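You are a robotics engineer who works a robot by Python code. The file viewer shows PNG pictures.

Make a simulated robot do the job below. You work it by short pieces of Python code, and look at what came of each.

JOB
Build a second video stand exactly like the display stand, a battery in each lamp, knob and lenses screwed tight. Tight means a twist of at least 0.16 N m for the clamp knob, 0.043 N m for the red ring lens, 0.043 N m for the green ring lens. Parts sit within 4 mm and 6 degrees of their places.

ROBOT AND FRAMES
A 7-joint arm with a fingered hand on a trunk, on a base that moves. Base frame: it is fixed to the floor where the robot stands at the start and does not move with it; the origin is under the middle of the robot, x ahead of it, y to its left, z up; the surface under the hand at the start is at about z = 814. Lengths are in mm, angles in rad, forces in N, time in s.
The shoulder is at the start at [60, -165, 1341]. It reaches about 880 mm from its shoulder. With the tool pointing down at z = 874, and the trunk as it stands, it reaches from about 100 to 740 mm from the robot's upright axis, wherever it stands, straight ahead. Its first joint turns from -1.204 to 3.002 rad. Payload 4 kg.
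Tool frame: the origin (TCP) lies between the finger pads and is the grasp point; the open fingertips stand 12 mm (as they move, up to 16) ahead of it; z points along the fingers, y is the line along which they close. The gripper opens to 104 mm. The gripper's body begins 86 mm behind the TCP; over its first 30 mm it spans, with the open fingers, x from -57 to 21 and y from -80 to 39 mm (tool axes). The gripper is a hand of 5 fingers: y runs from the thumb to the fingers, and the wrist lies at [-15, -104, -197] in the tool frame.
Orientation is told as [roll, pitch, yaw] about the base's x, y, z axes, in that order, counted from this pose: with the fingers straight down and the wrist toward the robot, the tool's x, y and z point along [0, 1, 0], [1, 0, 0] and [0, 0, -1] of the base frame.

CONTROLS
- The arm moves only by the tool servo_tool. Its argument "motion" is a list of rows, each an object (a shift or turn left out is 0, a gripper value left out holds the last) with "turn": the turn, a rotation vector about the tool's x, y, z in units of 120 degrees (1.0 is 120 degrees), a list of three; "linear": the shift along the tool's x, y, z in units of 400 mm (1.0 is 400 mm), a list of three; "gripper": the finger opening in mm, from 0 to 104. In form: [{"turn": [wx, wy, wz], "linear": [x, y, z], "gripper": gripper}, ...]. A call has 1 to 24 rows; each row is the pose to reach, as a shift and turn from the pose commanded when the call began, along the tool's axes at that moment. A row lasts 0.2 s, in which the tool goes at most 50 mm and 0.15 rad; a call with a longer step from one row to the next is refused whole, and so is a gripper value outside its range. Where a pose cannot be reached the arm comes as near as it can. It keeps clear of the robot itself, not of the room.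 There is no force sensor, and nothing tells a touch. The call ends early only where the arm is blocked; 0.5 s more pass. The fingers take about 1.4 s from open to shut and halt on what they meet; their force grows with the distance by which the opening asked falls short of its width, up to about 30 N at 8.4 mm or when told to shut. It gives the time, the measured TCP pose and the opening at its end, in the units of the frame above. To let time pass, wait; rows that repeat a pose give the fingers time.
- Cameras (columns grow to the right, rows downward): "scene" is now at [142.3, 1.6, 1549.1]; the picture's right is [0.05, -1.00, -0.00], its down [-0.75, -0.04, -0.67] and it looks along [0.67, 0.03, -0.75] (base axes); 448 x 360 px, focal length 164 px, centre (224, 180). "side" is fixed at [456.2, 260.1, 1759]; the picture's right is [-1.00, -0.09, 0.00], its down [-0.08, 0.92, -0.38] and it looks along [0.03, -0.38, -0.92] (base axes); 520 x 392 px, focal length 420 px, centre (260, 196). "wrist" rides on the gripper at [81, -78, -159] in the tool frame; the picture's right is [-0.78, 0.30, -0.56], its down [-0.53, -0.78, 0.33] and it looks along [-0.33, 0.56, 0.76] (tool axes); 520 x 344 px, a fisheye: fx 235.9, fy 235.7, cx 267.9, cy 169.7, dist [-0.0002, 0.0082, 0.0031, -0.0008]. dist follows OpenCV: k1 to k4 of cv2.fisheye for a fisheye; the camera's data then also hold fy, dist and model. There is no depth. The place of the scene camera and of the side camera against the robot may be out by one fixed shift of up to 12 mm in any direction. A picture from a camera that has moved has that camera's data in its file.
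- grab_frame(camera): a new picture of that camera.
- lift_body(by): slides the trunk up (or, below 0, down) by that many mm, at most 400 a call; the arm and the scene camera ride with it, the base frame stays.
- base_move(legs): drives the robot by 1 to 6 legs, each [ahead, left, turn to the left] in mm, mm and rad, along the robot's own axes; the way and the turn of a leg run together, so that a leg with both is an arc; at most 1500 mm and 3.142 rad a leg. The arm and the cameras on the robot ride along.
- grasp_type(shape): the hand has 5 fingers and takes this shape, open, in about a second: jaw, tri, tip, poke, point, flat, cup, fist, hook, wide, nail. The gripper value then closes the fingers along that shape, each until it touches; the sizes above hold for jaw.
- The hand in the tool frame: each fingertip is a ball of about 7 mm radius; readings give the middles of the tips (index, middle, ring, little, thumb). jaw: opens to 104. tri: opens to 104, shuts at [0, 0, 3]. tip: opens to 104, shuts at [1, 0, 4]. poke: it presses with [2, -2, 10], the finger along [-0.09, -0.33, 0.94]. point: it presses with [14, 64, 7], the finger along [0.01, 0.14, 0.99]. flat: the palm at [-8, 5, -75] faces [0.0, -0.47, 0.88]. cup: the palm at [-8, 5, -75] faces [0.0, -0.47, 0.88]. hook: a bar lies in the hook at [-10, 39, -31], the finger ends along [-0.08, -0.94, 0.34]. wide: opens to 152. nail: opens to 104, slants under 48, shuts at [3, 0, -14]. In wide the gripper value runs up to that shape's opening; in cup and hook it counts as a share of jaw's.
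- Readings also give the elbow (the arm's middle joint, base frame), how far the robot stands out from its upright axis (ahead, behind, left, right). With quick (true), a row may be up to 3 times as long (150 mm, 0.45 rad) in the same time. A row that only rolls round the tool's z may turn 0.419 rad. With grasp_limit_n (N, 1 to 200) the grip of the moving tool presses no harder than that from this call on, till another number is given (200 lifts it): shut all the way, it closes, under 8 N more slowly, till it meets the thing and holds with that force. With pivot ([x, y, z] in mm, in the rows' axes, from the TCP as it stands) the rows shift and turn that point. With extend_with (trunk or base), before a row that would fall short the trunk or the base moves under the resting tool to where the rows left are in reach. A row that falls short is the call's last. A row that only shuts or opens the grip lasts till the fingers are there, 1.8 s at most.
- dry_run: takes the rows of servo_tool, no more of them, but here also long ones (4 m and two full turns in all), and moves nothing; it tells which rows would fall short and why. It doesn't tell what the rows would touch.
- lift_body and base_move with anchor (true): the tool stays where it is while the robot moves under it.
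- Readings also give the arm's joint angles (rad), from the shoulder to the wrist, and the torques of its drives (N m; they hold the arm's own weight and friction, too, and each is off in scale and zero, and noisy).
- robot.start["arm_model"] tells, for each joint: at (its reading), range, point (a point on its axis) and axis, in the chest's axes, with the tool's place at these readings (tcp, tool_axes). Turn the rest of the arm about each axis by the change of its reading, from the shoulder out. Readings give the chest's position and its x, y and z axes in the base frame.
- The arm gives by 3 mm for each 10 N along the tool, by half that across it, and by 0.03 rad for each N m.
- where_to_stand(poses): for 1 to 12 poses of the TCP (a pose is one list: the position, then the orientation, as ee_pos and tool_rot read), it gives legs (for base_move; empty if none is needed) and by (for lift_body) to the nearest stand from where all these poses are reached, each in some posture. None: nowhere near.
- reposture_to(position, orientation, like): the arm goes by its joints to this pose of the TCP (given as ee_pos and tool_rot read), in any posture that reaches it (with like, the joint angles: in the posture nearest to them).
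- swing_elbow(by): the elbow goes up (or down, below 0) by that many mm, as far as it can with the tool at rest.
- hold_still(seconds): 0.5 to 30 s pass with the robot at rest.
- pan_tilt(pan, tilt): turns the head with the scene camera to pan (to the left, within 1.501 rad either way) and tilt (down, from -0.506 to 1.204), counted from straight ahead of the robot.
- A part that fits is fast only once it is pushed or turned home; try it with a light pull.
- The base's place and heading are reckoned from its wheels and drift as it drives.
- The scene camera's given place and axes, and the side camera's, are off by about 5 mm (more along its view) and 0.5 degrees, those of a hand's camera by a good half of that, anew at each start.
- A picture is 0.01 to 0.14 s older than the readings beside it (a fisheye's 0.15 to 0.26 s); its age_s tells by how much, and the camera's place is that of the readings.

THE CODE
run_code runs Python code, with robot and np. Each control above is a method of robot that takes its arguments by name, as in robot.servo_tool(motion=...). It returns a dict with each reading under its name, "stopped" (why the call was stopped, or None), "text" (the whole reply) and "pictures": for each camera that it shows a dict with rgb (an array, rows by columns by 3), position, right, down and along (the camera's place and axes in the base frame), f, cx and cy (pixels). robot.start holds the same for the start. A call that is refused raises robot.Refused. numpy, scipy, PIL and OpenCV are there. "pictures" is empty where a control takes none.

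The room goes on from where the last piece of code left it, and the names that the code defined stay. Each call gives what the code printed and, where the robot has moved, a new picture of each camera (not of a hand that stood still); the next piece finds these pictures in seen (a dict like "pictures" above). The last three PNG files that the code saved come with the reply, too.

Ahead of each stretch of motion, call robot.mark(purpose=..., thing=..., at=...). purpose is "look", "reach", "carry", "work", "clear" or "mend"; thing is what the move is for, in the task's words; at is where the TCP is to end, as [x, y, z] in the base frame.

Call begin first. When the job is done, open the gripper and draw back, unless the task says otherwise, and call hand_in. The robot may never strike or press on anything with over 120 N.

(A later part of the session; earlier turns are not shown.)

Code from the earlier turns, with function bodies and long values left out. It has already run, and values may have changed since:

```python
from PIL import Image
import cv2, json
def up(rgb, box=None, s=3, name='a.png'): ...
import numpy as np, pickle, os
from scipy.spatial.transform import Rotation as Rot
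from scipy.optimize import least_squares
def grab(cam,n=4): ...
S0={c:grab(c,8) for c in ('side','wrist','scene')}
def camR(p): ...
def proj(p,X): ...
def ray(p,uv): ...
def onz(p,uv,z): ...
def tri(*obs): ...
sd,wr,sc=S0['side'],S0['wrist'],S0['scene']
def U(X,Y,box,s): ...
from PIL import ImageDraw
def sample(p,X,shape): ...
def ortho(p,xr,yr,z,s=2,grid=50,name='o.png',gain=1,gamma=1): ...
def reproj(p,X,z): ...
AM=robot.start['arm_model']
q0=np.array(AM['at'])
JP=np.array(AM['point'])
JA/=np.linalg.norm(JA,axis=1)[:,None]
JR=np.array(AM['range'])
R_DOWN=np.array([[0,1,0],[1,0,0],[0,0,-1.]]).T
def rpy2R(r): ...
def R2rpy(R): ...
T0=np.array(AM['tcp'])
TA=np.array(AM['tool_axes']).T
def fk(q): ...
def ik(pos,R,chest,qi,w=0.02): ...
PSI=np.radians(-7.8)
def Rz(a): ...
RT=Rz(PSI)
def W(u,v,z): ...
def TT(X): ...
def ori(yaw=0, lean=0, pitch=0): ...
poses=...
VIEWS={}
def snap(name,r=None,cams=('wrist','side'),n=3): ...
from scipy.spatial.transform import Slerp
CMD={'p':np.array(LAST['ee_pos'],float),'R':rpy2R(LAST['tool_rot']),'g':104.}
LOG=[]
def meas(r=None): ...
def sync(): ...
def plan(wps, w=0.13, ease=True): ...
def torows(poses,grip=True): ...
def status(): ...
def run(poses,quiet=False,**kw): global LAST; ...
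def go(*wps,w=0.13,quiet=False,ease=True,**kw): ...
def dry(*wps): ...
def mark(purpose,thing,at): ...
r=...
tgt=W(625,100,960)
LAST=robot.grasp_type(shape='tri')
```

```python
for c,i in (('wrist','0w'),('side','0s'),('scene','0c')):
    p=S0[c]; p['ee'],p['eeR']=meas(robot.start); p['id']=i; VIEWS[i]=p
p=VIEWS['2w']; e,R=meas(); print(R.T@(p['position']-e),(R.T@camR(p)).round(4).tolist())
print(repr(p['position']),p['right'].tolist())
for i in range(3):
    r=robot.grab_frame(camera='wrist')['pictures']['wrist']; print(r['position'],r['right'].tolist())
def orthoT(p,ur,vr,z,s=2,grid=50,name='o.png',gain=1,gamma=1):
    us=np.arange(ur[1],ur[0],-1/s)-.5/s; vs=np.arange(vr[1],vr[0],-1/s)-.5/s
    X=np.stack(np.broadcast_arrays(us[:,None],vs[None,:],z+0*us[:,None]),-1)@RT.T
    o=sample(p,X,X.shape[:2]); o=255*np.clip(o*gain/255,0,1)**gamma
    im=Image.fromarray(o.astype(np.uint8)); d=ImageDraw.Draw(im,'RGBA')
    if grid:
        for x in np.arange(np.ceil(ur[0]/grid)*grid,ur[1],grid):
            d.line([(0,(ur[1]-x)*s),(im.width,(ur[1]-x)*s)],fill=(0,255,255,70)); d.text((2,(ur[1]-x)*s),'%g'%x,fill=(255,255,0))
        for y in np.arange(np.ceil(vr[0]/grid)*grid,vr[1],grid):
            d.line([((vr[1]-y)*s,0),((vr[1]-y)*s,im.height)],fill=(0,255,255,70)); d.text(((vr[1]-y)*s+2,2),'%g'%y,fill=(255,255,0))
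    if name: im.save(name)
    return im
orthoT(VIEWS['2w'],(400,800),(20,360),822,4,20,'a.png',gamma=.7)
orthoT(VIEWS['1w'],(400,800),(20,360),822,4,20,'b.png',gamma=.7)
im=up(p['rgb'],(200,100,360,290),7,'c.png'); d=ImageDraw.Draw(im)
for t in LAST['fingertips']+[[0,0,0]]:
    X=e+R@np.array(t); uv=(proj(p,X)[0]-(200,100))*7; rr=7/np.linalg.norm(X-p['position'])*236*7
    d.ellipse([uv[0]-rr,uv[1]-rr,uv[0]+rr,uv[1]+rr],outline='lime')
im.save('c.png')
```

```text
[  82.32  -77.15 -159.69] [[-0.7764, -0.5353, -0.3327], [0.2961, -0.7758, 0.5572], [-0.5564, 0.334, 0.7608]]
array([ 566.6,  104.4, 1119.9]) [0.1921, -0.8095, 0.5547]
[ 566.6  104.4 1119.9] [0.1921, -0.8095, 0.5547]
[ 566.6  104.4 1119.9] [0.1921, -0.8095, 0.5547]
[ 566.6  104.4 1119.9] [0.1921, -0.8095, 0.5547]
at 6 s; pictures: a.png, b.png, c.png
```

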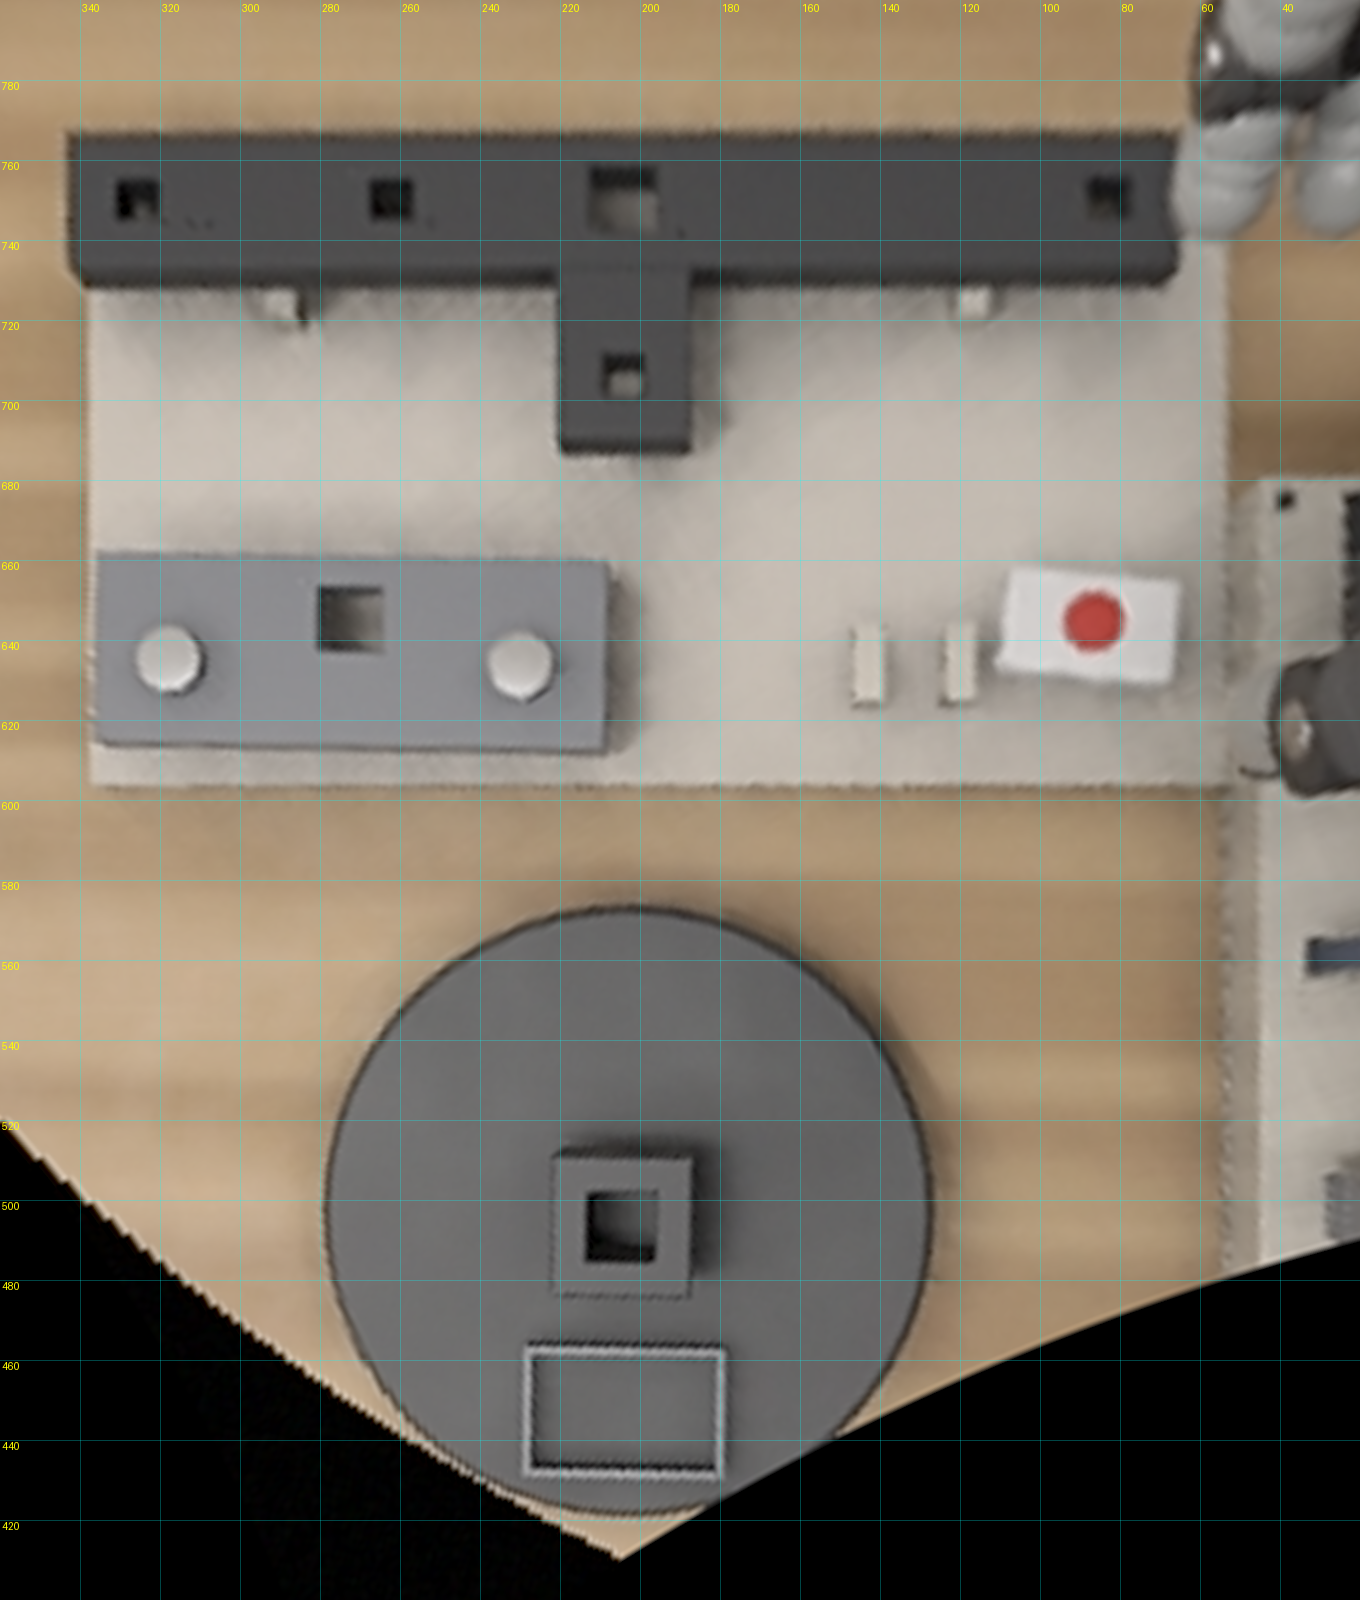

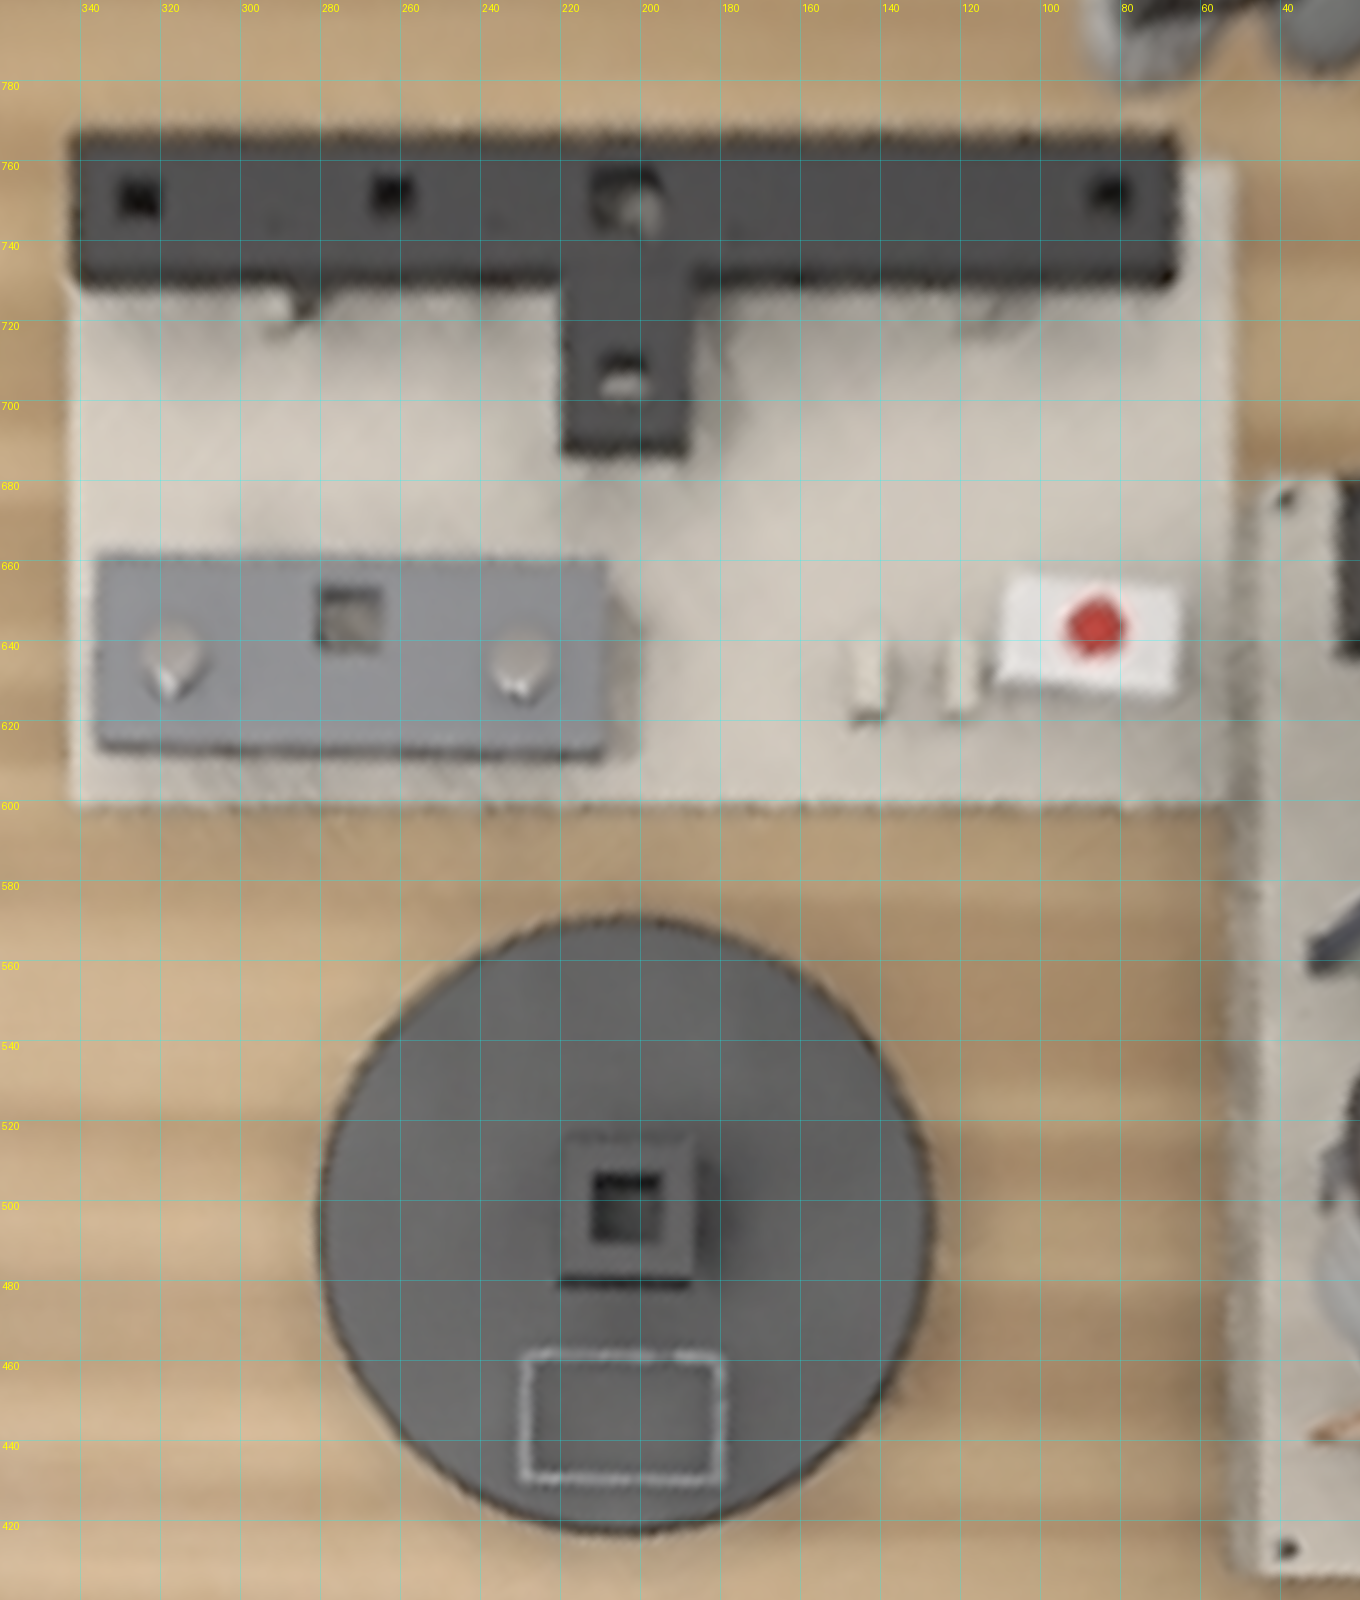

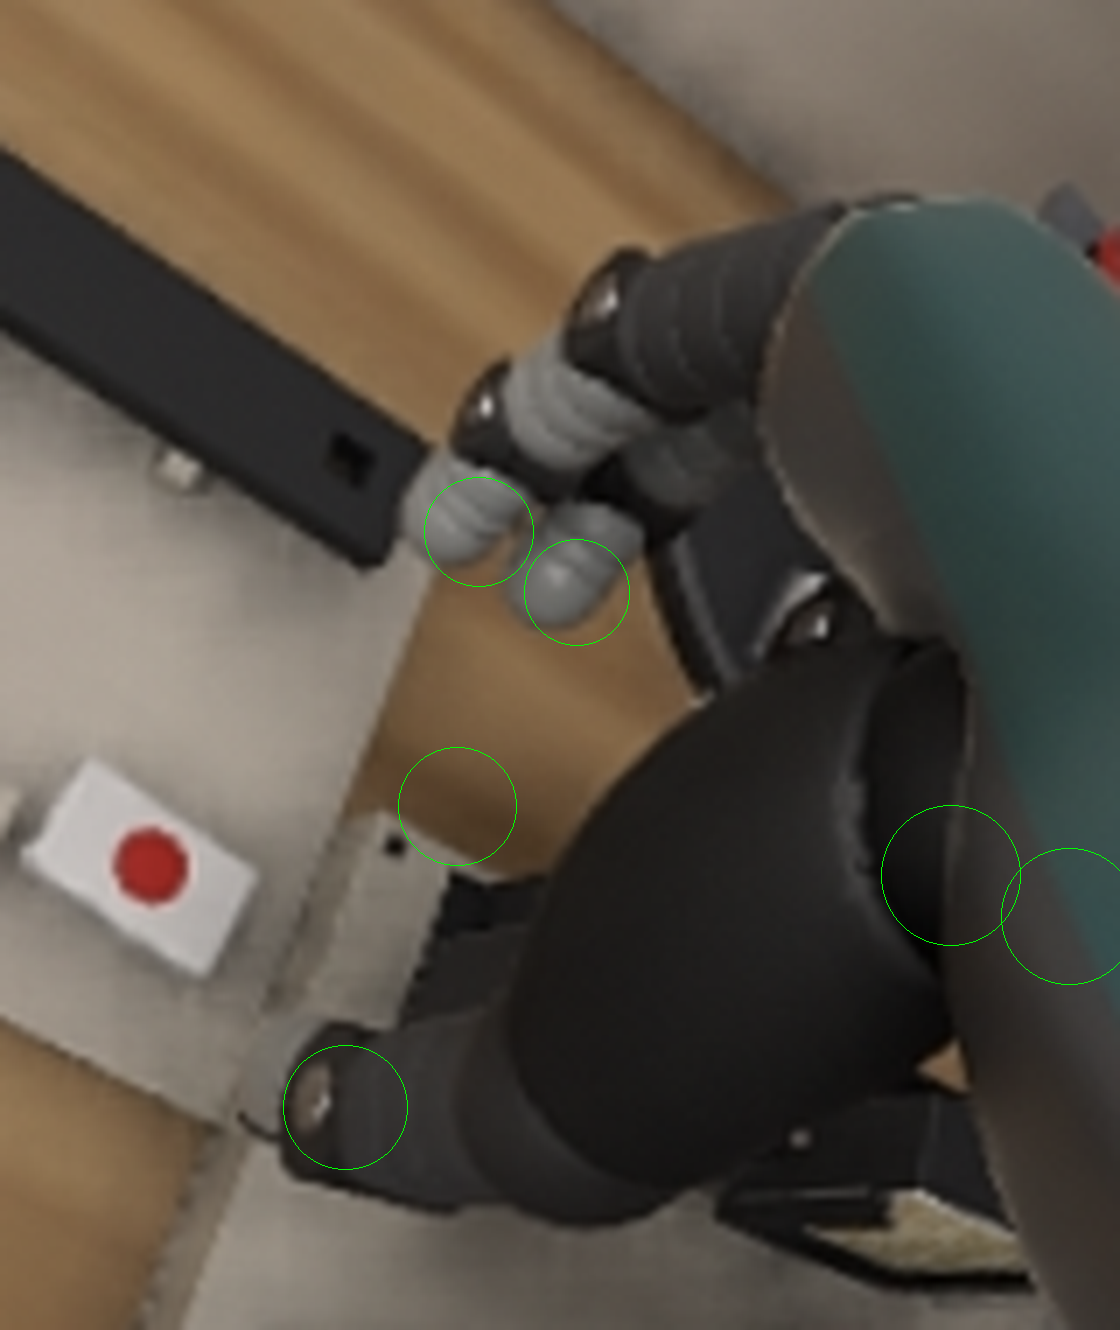

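```python
from scipy import ndimage as ndi
from scipy.optimize import least_squares
PAR={}; PRI={}
def par(**kw):
    for k,v in kw.items():
        if isinstance(v,tuple): PAR[k]=float(v[0]); PRI[k]=(float(v[0]),float(v[1]))
        else: PAR[k]=float(v); PRI[k]=(float(v),10.)
for c,st,sr in (('w',3,.4),('s',10,.6),('c',10,.6)):
    for a in 'xyz': par(**{c+'t'+a:(0,st),c+'r'+a:(0,sr)})
par(o0x=(0,4),o0y=(0,4),o0r=(0,.5))
CAMP=[c+k+a for c in 'ws' for k in 'tr' for a in 'xyz']+['o0x','o0y','o0r']
def rv(v): return cv2.Rodrigues(np.asarray(v,float))[0]
def cal(p,P=None):
    P=P or PAR; c={'wrist':'w','side':'s','scene':'c'}[p['name']]
    if '_R' not in p: p['_R']=camR(p)
    R=p['_R']; q=dict(p)
    pos=p['position']+R@np.array([P[c+'t'+a] for a in 'xyz']); R=R@rv(np.radians([P[c+'r'+a] for a in 'xyz']))
    if p['id'] in('0w','0c'):
        Q=rv([0,0,np.radians(P['o0r'])]); pos=Q@(pos-[500,0,0])+[500+P['o0x'],P['o0y'],0]; R=Q@R
    q['position']=pos; q['right'],q['down'],q['along']=R.T; q['_R']=R; return q
def camR(p):
    if '_R' in p: return p['_R']
    M=np.array([p['right'],p['down'],p['along']]).T
    U_,_,Vt=np.linalg.svd(M); return U_@Vt
def V(i): return cal(VIEWS[i])
class Pd:
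    def __init__(s,d): s.__dict__=d
OBJ={}
# an object: f(P)->(origin in table frame, R, [prims]); prim=(kind, centre xy, z0, z1, size xy, flags)
def B(c,z0,z1,sz,fl='tvb'): return ('box',c,z0,z1,sz,fl)
def C(c,z0,z1,d,fl='tvb'): return ('cyl',c,z0,z1,(d,d),fl)
def rz(deg): return rv([0,0,np.radians(deg)])
def frames(name,P,view=None):
    o,R,prs=OBJ[name](Pd(P)); out=[]
    if name in HELD and view is not None and view.get('held')==name:
        o,R=HELD[name](Pd(P),view)
    for k,c,z0,z1,sz,fl in prs:
        out.append((k,RT@(np.asarray(o,float)+R@np.array([c[0],c[1],(z0+z1)/2])),RT@R,np.array([sz[0],sz[1],abs(z1-z0)+1e-3]),fl))
    return out
HELD={}
def prim_samples(fr,cam,step=1.5):
    k,o,R,s,fl=fr; c=(cam['position']-o)@R/s; dist=np.linalg.norm(cam['position']-o); mm=dist/cam['f']*step
    Us=[];Ts=[]
    if k=='box':
        for ax in range(3):
            a,b=[i for i in range(3) if i!=ax]
            for sa in(-1,1):
                for sb in(-1,1):
                    ty='v' if ax==2 else ('t' if sb>0 else 'b')
                    if ty not in fl: continue
                    fa=c[a]*sa>.5; fb=c[b]*sb>.5
                    if 'h' in fl: 
                        if not fb: continue
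                    elif not(fa or fb): continue
                    if 's' in fl and fa and fb: continue
                    m=min(.3,1.2*mm/step/s[ax]); n=int(s[ax]*(1-2*m)/mm)+1
                    u=np.zeros((n,3)); u[:,ax]=np.linspace(-.5+m,.5-m,n) if n>1 else 0; u[:,a]=sa*.5; u[:,b]=sb*.5
                    t=np.zeros((n,3)); t[:,ax]=1/s[ax]; Us.append(u); Ts.append(t)
    else:
        n=max(10,int(np.pi*s[0]/mm)); a=np.arange(n)*2*np.pi/n; ca,sa=np.cos(a),np.sin(a)
        side=(c[0]*ca+c[1]*sa)>.5
        for ty,z in(('t',.5),('b',-.5)):
            if ty not in fl: continue
            cap=c[2]*np.sign(z)>.5; m=side|cap
            if 's' in fl: m=side^cap
            Us.append(np.c_[.5*ca,.5*sa,z+0*a][m]); Ts.append(np.c_[-sa,ca,0*a][m]/s[0])
        r=np.hypot(c[0],c[1])
        if 'v' in fl and r>.6:
            for sg in(-1,1):
                a=np.arctan2(c[1],c[0])+sg*np.arccos(.5/r); n=int(s[2]*.8/mm)+1
                Us.append(np.c_[np.full(n,.5*np.cos(a)),np.full(n,.5*np.sin(a)),np.linspace(-.4,.4,n) if n>1 else [0]]); Ts.append(np.tile([0,0,1/s[2]],(n,1)))
    if not Us: return np.zeros((0,3)),np.zeros((0,3))
    return np.vstack(Us),np.vstack(Ts)
def occl(X,cam,fr):
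    k,o,R,s,fl=fr
    if 'h' in fl or 'n' in fl: return np.zeros(len(X),bool)
    s=np.maximum(s-.6,1e-3); a=(X-o)@R/s; d=(cam['position']-o)@R/s-a; d[np.abs(d)<1e-9]=1e-9
    t1=(-.5-a)/d; t2=(.5-a)/d; lo=np.minimum(t1,t2); hi=np.maximum(t1,t2)
    if k=='cyl':
        A=d[:,0]**2+d[:,1]**2; Bq=a[:,0]*d[:,0]+a[:,1]*d[:,1]; D=Bq**2-A*(a[:,0]**2+a[:,1]**2-.25); q=np.sqrt(np.maximum(D,0))
        lo[:,0]=lo[:,1]=(-Bq-q)/A; hi[:,0]=hi[:,1]=np.where(D>0,(-Bq+q)/A,-1e9)
    return np.maximum(lo.max(1),0)<np.minimum(hi.min(1),1)
def handmask(p):
    if '_mask' in p: return p['_mask']
    h,w=p['rgb'].shape[:2]; m=np.zeros((h,w),np.uint8)
    if p['name']=='wrist':
        cv2.fillPoly(m,[np.array([(307,150),(312,130),(330,124),(350,128),(440,208),(520,215),(520,344),(372,344),(366,305),(340,270),(330,200),(312,180)])],1)
        yy,xx=np.mgrid[:h,:w]; m[np.hypot(xx-268,yy-170)>262]=1
        q=cal(p); tips=p.get('tips')
        if tips is not None:
            uv=proj(dict(p),p['ee']+np.array(tips)@p['eeR'].T)+(-3.5,-1.5)
            I=lambda x:tuple(int(round(a)) for a in x)
            for j,base in((0,(318,142)),(1,(325,160)),(2,(330,175)),(3,(335,185))):
                if j>=2 and tips[j][2]<-40: continue
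                mid=(uv[j]+base)/2+np.array([-6,-6])*min(1,np.linalg.norm(uv[j]-base)/50)
                cv2.line(m,I(uv[j]),I(mid),1,20); cv2.line(m,I(mid),base,1,28)
            for t in np.linspace(0,1,20):
                cv2.circle(m,I(uv[4]*(1-t)+np.array([315,225])*t),int(13+24*min(1,t*1.5)),1,-1)
    for poly in p.get('excl',[]): cv2.fillPoly(m,[np.array(poly,np.int32)],1)
    m[:3]=m[-3:]=1; m[:,:3]=m[:,-3:]=1
    VIEWS[p['id']]['_mask']=m; return m
def samples(view,objs,occ=None):
    cam=V(view); m=handmask(VIEWS[view]); FR={n:frames(n,PAR,cam) for n in set(objs)|set(occ or [])}; out=[]
    for n in objs:
        for j,fr in enumerate(FR[n]):
            u,t=prim_samples(fr,cam)
            if not len(u): continue
            X=fr[1]+(u*fr[3])@fr[2].T; ok=np.ones(len(u),bool)
            for n2 in FR:
                for j2,f2 in enumerate(FR[n2]):
                    if (n2,j2)!=(n,j): ok&=~occl(X,cam,f2)
            uv=proj(cam,X); tg=proj(cam,X+(t*fr[3])@fr[2].T*.1)-uv; ln=np.linalg.norm(tg,axis=1); tg/=ln[:,None]+1e-12
            ok&=(uv[:,0]>0)&(uv[:,1]>0)&(uv[:,0]<m.shape[1])&(uv[:,1]<m.shape[0])
            ok[ok]&=m[uv[ok,1].astype(int),uv[ok,0].astype(int)]==0
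            if ok.any(): out.append((n,j,u[ok],uv[ok],np.c_[-tg[ok,1],tg[ok,0]]))
    return out
def findedge(p,uv,nr,rng):
    if '_g' not in p:
        p['_g']=np.stack([ndi.spline_filter(p['f32'][...,k].astype(float),3) for k in range(3)])
    s=np.arange(-rng-1,rng+1.01,.125); tg=np.c_[nr[:,1],-nr[:,0]]; pr=0
    for dt in(-.7,0,.7):
        Q=uv[:,None]+s[None,:,None]*nr[:,None]+dt*tg[:,None]-.5
        pr=pr+np.stack([ndi.map_coordinates(g,[Q[...,1],Q[...,0]],order=3,prefilter=False,mode='nearest') for g in p['_g']],-1)/3
    g=np.linalg.norm(pr[:,8:]-pr[:,:-8],axis=-1); s=s[4:-4]
    pk=(g[:,1:-1]>=g[:,:-2])&(g[:,1:-1]>g[:,2:]); sc_=np.sqrt(g[:,1:-1])*pk*np.exp(-.5*(s[1:-1]/(rng*.7))**2)
    i=sc_.argmax(1)+1; r=np.arange(len(i)); a,b,c=g[r,i-1],g[r,i],g[r,i+1]
    off=s[i]+.125*np.clip(.5*(a-c)/np.minimum(a-2*b+c,-1e-9),-1,1)
    return off,np.where(pk.any(1)&(np.abs(off)<=rng),b,0)
def fit(use,free,rngs=(3,2,1.2,1.0),gmin=7,occ=None,verbose=True,extra=None):
    free=list(free)
    for rng in rngs:
        D=[]
        for v,objs in use.items():
            for n,j,u,uv,nr in samples(v,objs,occ.get(v) if isinstance(occ,dict) else occ):
                off,g=findedge(VIEWS[v],uv,nr,rng); k=g>gmin
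                if k.any(): D.append((v,n,j,u[k],(uv+off[:,None]*nr)[k],nr[k],np.minimum(g[k]/25,1)**.5/np.sqrt(1+k.sum()/15)))
        def res(x,raw=False):
            P=dict(PAR); P.update(zip(free,x)); cams={v:cal(VIEWS[v],P) for v in use}; F={}; out=[]
            for v,n,j,u,t,nr,w in D:
                key=(n,v if n in HELD else 0)
                if key not in F: F[key]=frames(n,P,cams[v])
                fr=F[key][j]; e=((proj(cams[v],fr[1]+(u*fr[3])@fr[2].T)-t)*nr).sum(1)
                if raw: out.append((v,e)); continue
                s=rng*.25; out.append(np.sign(e)*np.sqrt(np.log1p((e/s)**2))*s/.3*w)
            if raw: return out
            out.append(np.array([(P[k]-PRI[k][0])/PRI[k][1] for k in free]))
            if extra: out.append(np.asarray(extra(P)))
            return np.concatenate(out)
        s=least_squares(res,[PAR[k] for k in free],method='lm',max_nfev=8*(len(free)+1),x_scale=1.0) if False else gn(res,np.array([PAR[k] for k in free]))
        PAR.update(zip(free,map(float,s[0])))
    if verbose:
        sd_=np.sqrt(np.diag(s[1])); print(' '.join('%s=%.2f(%.2f)'%(k,PAR[k],e) for k,e in zip(free,sd_)))
        rr=res(s[0],True); print({v:(len(e),round(float(np.median(np.abs(e))),2)) for v in use for e in [np.concatenate([x for w_,x in rr if w_==v] or [[]])] if len(e)})
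def gn(res,x,it=4):
    for i in range(it):
        r=res(x); J=np.stack([(res(x+1e-3*e)-r)/1e-3 for e in np.eye(len(x))],1); H=J.T@J; dx=-np.linalg.solve(H,J.T@r)
        a=1
        while a>.05 and (res(x+a*dx)**2).sum()>(r**2).sum(): a/=2
        x=x+a*dx
        if np.abs(a*dx).max()<.01: break
    return x,np.linalg.inv(H)
def show(view,objs,box=None,s=None,name='a.png',occ=None,gamma=.7,pad=12,pts=None):
    S=samples(view,objs,occ) if objs else []; p=VIEWS[view]; h,w=p['rgb'].shape[:2]
    if box is None:
        uv=np.vstack([x[3] for x in S]); box=(max(0,int(uv[:,0].min()-pad)),max(0,int(uv[:,1].min()-pad)),min(w,int(uv[:,0].max()+pad)),min(h,int(uv[:,1].max()+pad)))
    s=s or max(2,min(14,int(1300/max(box[2]-box[0],box[3]-box[1]))))
    im=Image.fromarray((255*(p['f32']/255)**gamma).astype(np.uint8)).crop(box); im=im.resize((im.width*s,im.height*s),Image.BICUBIC); d=ImageDraw.Draw(im)
    for n,j,u,uv,nr in S:
        for q,n_ in zip((uv-box[:2])*s,nr):
            t=np.array([n_[1],-n_[0]])*s*.3; d.line([tuple(q-t),tuple(q+t)],fill=(0,255,0))
    for X in pts or []:
        q=(proj(V(view),RT@np.array(X,float))[0]-box[:2])*s; d.ellipse([q[0]-3,q[1]-3,q[0]+3,q[1]+3],outline=(255,0,255))
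    if name: im.save(name)
    print(view,'box',box,'s',s); return im
for i in '01': VIEWS[i+'w']['tips']=robot.start['fingertips']
VIEWS['2w']['tips']=LAST['fingertips']
def snap(name,r=None,cams=('wrist','side'),n=3,held=None):
    r=r or LAST
    for c in cams:
        p=grab(c,n); p['ee']=np.array(r['ee_pos']); p['eeR']=rpy2R(r['tool_rot']); p['tips']=r['fingertips']; p['held']=held; p['cmd']=dict(CMD); p['id']=name+c[0 if c!='scene' else 1]; VIEWS[p['id']]=p
    if 'wrist' in cams:
        for c in cams: VIEWS[name+c[0 if c!='scene' else 1]]['wv']=name+'w'
par(bar_u=750.5,bar_v=204.5,bar_z=822,bar_a=0,bar_L=278,bar_W=34,bar_T=10,bar_tab=60.5,bar_h=10.5,bar_H=17,bar_l=121.5,bar_m=58,bar_c=44)
OBJ['bar']=lambda P:((P.bar_u,P.bar_v,P.bar_z),rz(P.bar_a),[B((0,0),-P.bar_T,0,(P.bar_W,P.bar_L),'tvbs'),B((-P.bar_tab/2,0),-P.bar_T,0,(P.bar_tab,P.bar_W),'tvbs'),B((0,0),-1,0,(P.bar_H,)*2,'th')]+[B(c,-1,0,(P.bar_h,)*2,'th') for c in((0,P.bar_l),(0,-P.bar_l),(0,P.bar_m),(-P.bar_c,0))])
par(sh_u=645.5,sh_v=272.5,sh_z=821,sh_a=-1,sh_L=128,sh_W=48,sh_T=6,sh_o=8.5,sh_H=16.6,sh_s=44,sh_so=10,sh_d=16,sh_sh=5)
OBJ['shelf']=lambda P:((P.sh_u,P.sh_v,P.sh_z),rz(P.sh_a),[B((-P.sh_o,0),-P.sh_T,0,(P.sh_W,P.sh_L),'tvbs'),B((0,0),-1,0,(P.sh_H,)*2,'th'),C((-P.sh_so,P.sh_s),0,P.sh_sh,P.sh_d,'t'),C((-P.sh_so,-P.sh_s),0,P.sh_sh,P.sh_d,'t')])
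par(b_u=496,b_v=204,b_z=812,b_a=0,b_D=156,b_S=34,b_sh=20,b_H=17,b_fo=49,b_fL=48,b_fW=31,b_fh=3)
OBJ['base']=lambda P:((P.b_u,P.b_v,P.b_z),rz(P.b_a),[C((0,0),-12,0,P.b_D,'t'),B((0,0),0,P.b_sh,(P.b_S,)*2,'t'),B((0,0),P.b_sh-1,P.b_sh,(P.b_H,)*2,'th')])
par(rm_u=644,rm_v=88,rm_z=814,rm_a=-4,rm_L=44,rm_W=26,rm_T=9,rm_d=15,rm_o=0,rm_oz=1)
OBJ['remote']=lambda P:((P.rm_u,P.rm_v,P.rm_z),rz(P.rm_a),[B((0,0),-P.rm_T,0,(P.rm_W,P.rm_L),'tvbs'),C((0,P.rm_o),0,P.rm_oz,P.rm_d,'t')])
par(t2_u=680,t2_v=197,t2_z=803,t2_L=298,t2_W=166,t2_a=0,t1_u=544,t1_v=-100,t1_z=822,t1_L=288,t1_W=275,t1_a=0)
OBJ['t2']=lambda P:((P.t2_u,P.t2_v,P.t2_z),rz(P.t2_a),[B((0,0),-1,0,(P.t2_W,P.t2_L),'t')])
OBJ['t1']=lambda P:((P.t1_u,P.t1_v,P.t1_z),rz(P.t1_a),[B((0,0),-1,0,(P.t1_W,P.t1_L),'t')])
def tT(*obs): X,e=tri(*[(V(i),uv) for i,uv in obs]); return TT(X),e
def ob(i,u,v,z): return (i,tuple(proj(VIEWS[i],W(u,v,z))[0]))
print('tray2 corner',tT(ob('2w',603,338,822),ob('1w',598,343,822)))
print('remote',tT(ob('2w',644.5,86.5,822),ob('1w',643,86,822)))
print('socket',tT(ob('2w',493.5,204.7,822),ob('1w',498.2,203.2,822)))
print('frame',tT(ob('2w',462.5,179.5,822),ob('1w',461,180,822)))
A=['bar','shelf','base','remote','t2']
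show('2w',A,name='a.png'); show('0s',A,name='b.png');
```

```text
tray2 corner (array([606.66, 348.4 , 802.26]), [[0.0, 0.0], [0.0, -0.0]])
remote (array([647.01,  83.95, 814.42]), [[0.1, 0.0], [-0.1, -0.0]])
socket (array([495.63, 203.67, 833.89]), [[0.0, 0.0], [-0.0, -0.0]])
frame (array([461.48, 179.59, 818.34]), [[-0.1, -0.1], [0.0, 0.0]])
2w box (18, 55, 272, 344) s 4
0s box (83, 204, 284, 374) s 6
at 6 s; pictures: a.png, b.png
```

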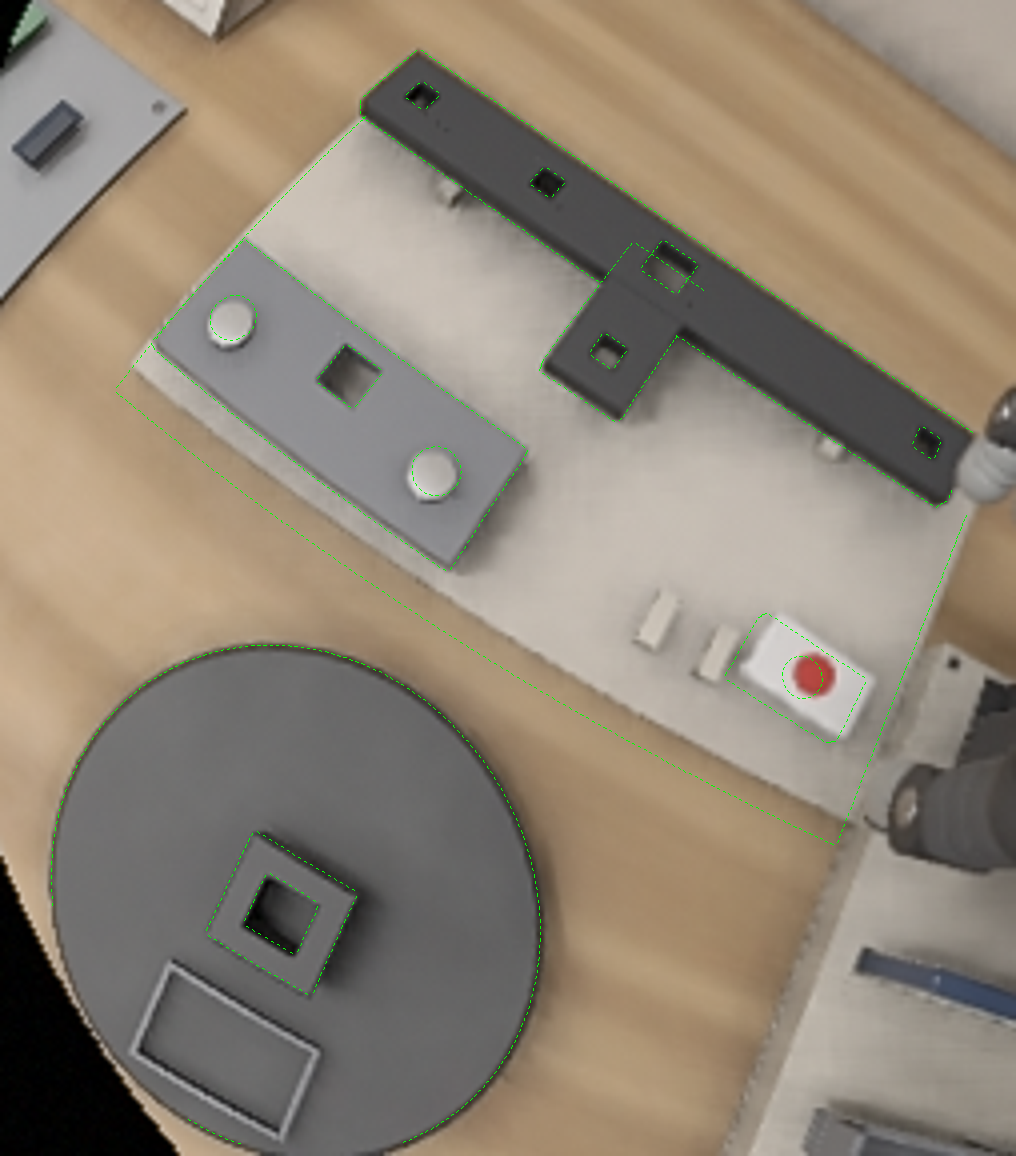

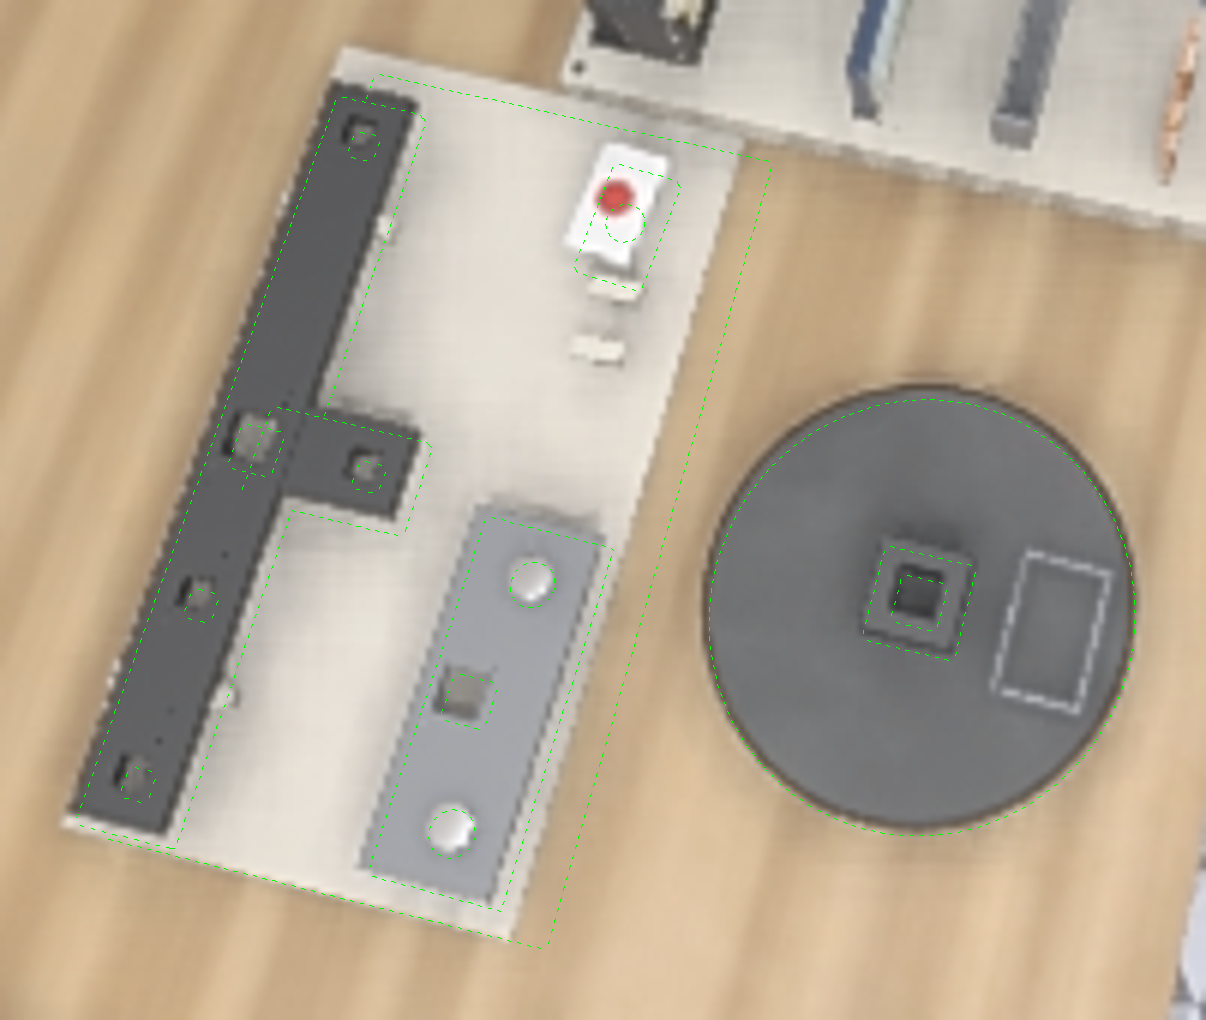

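```python
OBJ['bar']=lambda P:((P.bar_u,P.bar_v,P.bar_z),rz(P.bar_a),[B((0,0),-P.bar_T,0,(P.bar_W,P.bar_L),'tvbs'),B((-(P.bar_tab+15)/2,0),-P.bar_T,0,(P.bar_tab-15,P.bar_W),'tvbs'),B((0,0),-1,0,(P.bar_H,)*2,'th')]+[B(c,-1,0,(P.bar_h,)*2,'th') for c in((0,P.bar_l),(0,-P.bar_l),(0,P.bar_m),(-P.bar_c,0))])
par(rm_u=647,rm_v=84,rm_z=814,t2_u=687,t2_W=160,t2_v=198,t2_L=301,t2_z=802,b_z=814,b_sh=20,b_fo=50,b_fL=51,b_fW=33.5,b_fh=4,b_ft=(2,1),t1_u=544,t1_v=-100,t1_z=820)
OBJ['base']=lambda P:((P.b_u,P.b_v,P.b_z),rz(P.b_a),[C((0,0),-12,0,P.b_D,'t'),B((0,0),0,P.b_sh,(P.b_S,)*2,'t'),B((0,0),P.b_sh-1,P.b_sh,(P.b_H,)*2,'th'),B((-P.b_fo,0),P.b_fh-1,P.b_fh,(P.b_fW,P.b_fL),'th'),B((-P.b_fo,0),P.b_fh-1,P.b_fh,(P.b_fW-2*P.b_ft,P.b_fL-2*P.b_ft),'th')])
def keys(*pre): return [k for k in PAR if any(k.startswith(x+'_') for x in pre)]
import time; t0=time.time()
fit({'2w':A,'1w':A},keys('bar','sh','b','rm','t2'))
fit({'0s':A},[k for k in CAMP if k[0]=='s'],rngs=(5,4,3,2))
fit({'0w':A},['o0x','o0y','o0r'],rngs=(4,3,2))
fit({'2w':A,'1w':A,'0w':A,'0s':A},keys('bar','sh','b','rm','t2')+CAMP,rngs=(2,1.2,1))
print(time.time()-t0)
show('2w',A,name='a.png'); show('0s',A,name='b.png'); show('1w',A,name='c.png');
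```

```text
bar_u=748.36(0.82) bar_v=203.91(0.12) bar_z=824.76(1.17) bar_a=0.09(0.07) bar_L=276.10(1.28) bar_W=33.65(0.30) bar_T=9.22(0.47) bar_tab=59.38(0.39) bar_h=10.58(0.22) bar_H=16.53(0.41) bar_l=120.35(0.48) bar_m=57.45(0.35) bar_c=43.58(0.35) sh_u=645.52(0.40) sh_v=272.90(0.26) sh_z=820.81(0.97) sh_a=-0.96(0.13) sh_L=127.29(0.71) sh_W=48.25(0.59) sh_T=6.87(1.69) sh_o=7.75(0.32) sh_H=16.82(0.27) sh_s=43.61(0.20) sh_so=11.79(0.34) sh_d=15.24(0.20) sh_sh=3.90(0.70) b_u=495.44(0.10) b_v=203.56(0.08) b_z=811.57(0.92) b_a=-0.83(0.15) b_D=158.56(0.39) b_S=32.35(0.20) b_sh=21.68(1.05) b_H=17.56(0.22) b_fo=49.52(0.18) b_fL=50.80(0.28) b_fW=32.99(0.25) b_fh=7.84(1.05) rm_u=646.73(0.58) rm_v=84.68(0.52) rm_z=813.86(1.99) rm_a=-5.23(0.71) rm_L=43.59(0.86) rm_W=25.10(1.14) rm_T=3.29(2.77) rm_d=15.44(0.33) rm_o=-0.31(0.37) rm_oz=1.66(1.43) t2_u=690.26(1.38) t2_v=196.63(0.21) t2_z=803.42(1.18) t2_L=302.04(1.07) t2_W=165.71(2.57) t2_a=-0.01(0.10) b_ft=2.06(0.15)
{'2w': (1370, 0.08), '1w': (930, 0.13)}
stx=-5.26(3.24) sty=2.88(2.72) stz=7.90(1.20) srx=-0.17(0.16) sry=0.36(0.19) srz=-0.14(0.07)
{'0s': (995, 0.12)}
o0x=-1.85(0.11) o0y=4.40(0.13) o0r=0.12(0.04)
{'0w': (869, 0.13)}
bar_u=749.85(2.48) bar_v=204.22(2.34) bar_z=823.44(2.52) bar_a=0.10(0.17) bar_L=277.57(0.85) bar_W=33.69(0.23) bar_T=9.32(0.40) bar_tab=59.56(0.30) bar_h=10.60(0.17) bar_H=16.50(0.33) bar_l=121.05(0.33) bar_m=57.78(0.28) bar_c=43.66(0.28) sh_u=646.12(2.53) sh_v=273.33(2.37) sh_z=820.45(2.52) sh_a=-0.93(0.19) sh_L=127.91(0.58) sh_W=48.53(0.47) sh_T=6.47(1.34) sh_o=7.85(0.27) sh_H=16.87(0.23) sh_s=43.72(0.16) sh_so=11.91(0.27) sh_d=15.17(0.18) sh_sh=3.99(0.56) b_u=495.73(2.34) b_v=203.72(2.28) b_z=811.17(2.52) b_a=-0.85(0.19) b_D=159.06(0.36) b_S=32.28(0.18) b_sh=22.25(0.71) b_H=17.48(0.19) b_fo=49.63(0.13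) b_fL=51.19(0.27) b_fW=33.38(0.23) b_fh=8.44(0.71) rm_u=647.36(2.19) rm_v=84.62(2.20) rm_z=813.80(2.69) rm_a=-5.24(0.63) rm_L=43.36(0.58) rm_W=24.69(0.79) rm_T=4.38(1.98) rm_d=15.21(0.28) rm_o=-0.50(0.29) rm_oz=1.11(1.05) t2_u=690.86(2.44) t2_v=196.94(2.32) t2_z=803.40(2.54) t2_L=302.35(0.73) t2_W=166.12(0.58) t2_a=0.01(0.16) b_ft=2.37(0.13) wtx=0.56(2.33) wty=-0.59(2.23) wtz=-0.04(2.36) wrx=-0.02(0.07) wry=-0.06(0.07) wrz=-0.01(0.14) stx=-6.79(4.57) sty=2.55(3.94) stz=5.24(3.12) srx=-0.15(0.21) sry=0.42(0.25) srz=-0.21(0.17) o0x=-1.88(0.54) o0y=3.92(0.33) o0r=0.11(0.06)
{'2w': (1367, 0.11), '1w': (928, 0.11), '0w': (850, 0.1), '0s': (990, 0.1)}
15.049866199493408
2w box (18, 56, 273, 344) s 4
0s box (81, 200, 284, 372) s 6
1w box (108, 83, 284, 272) s 6
at 6 s; pictures: a.png, b.png, c.png
```

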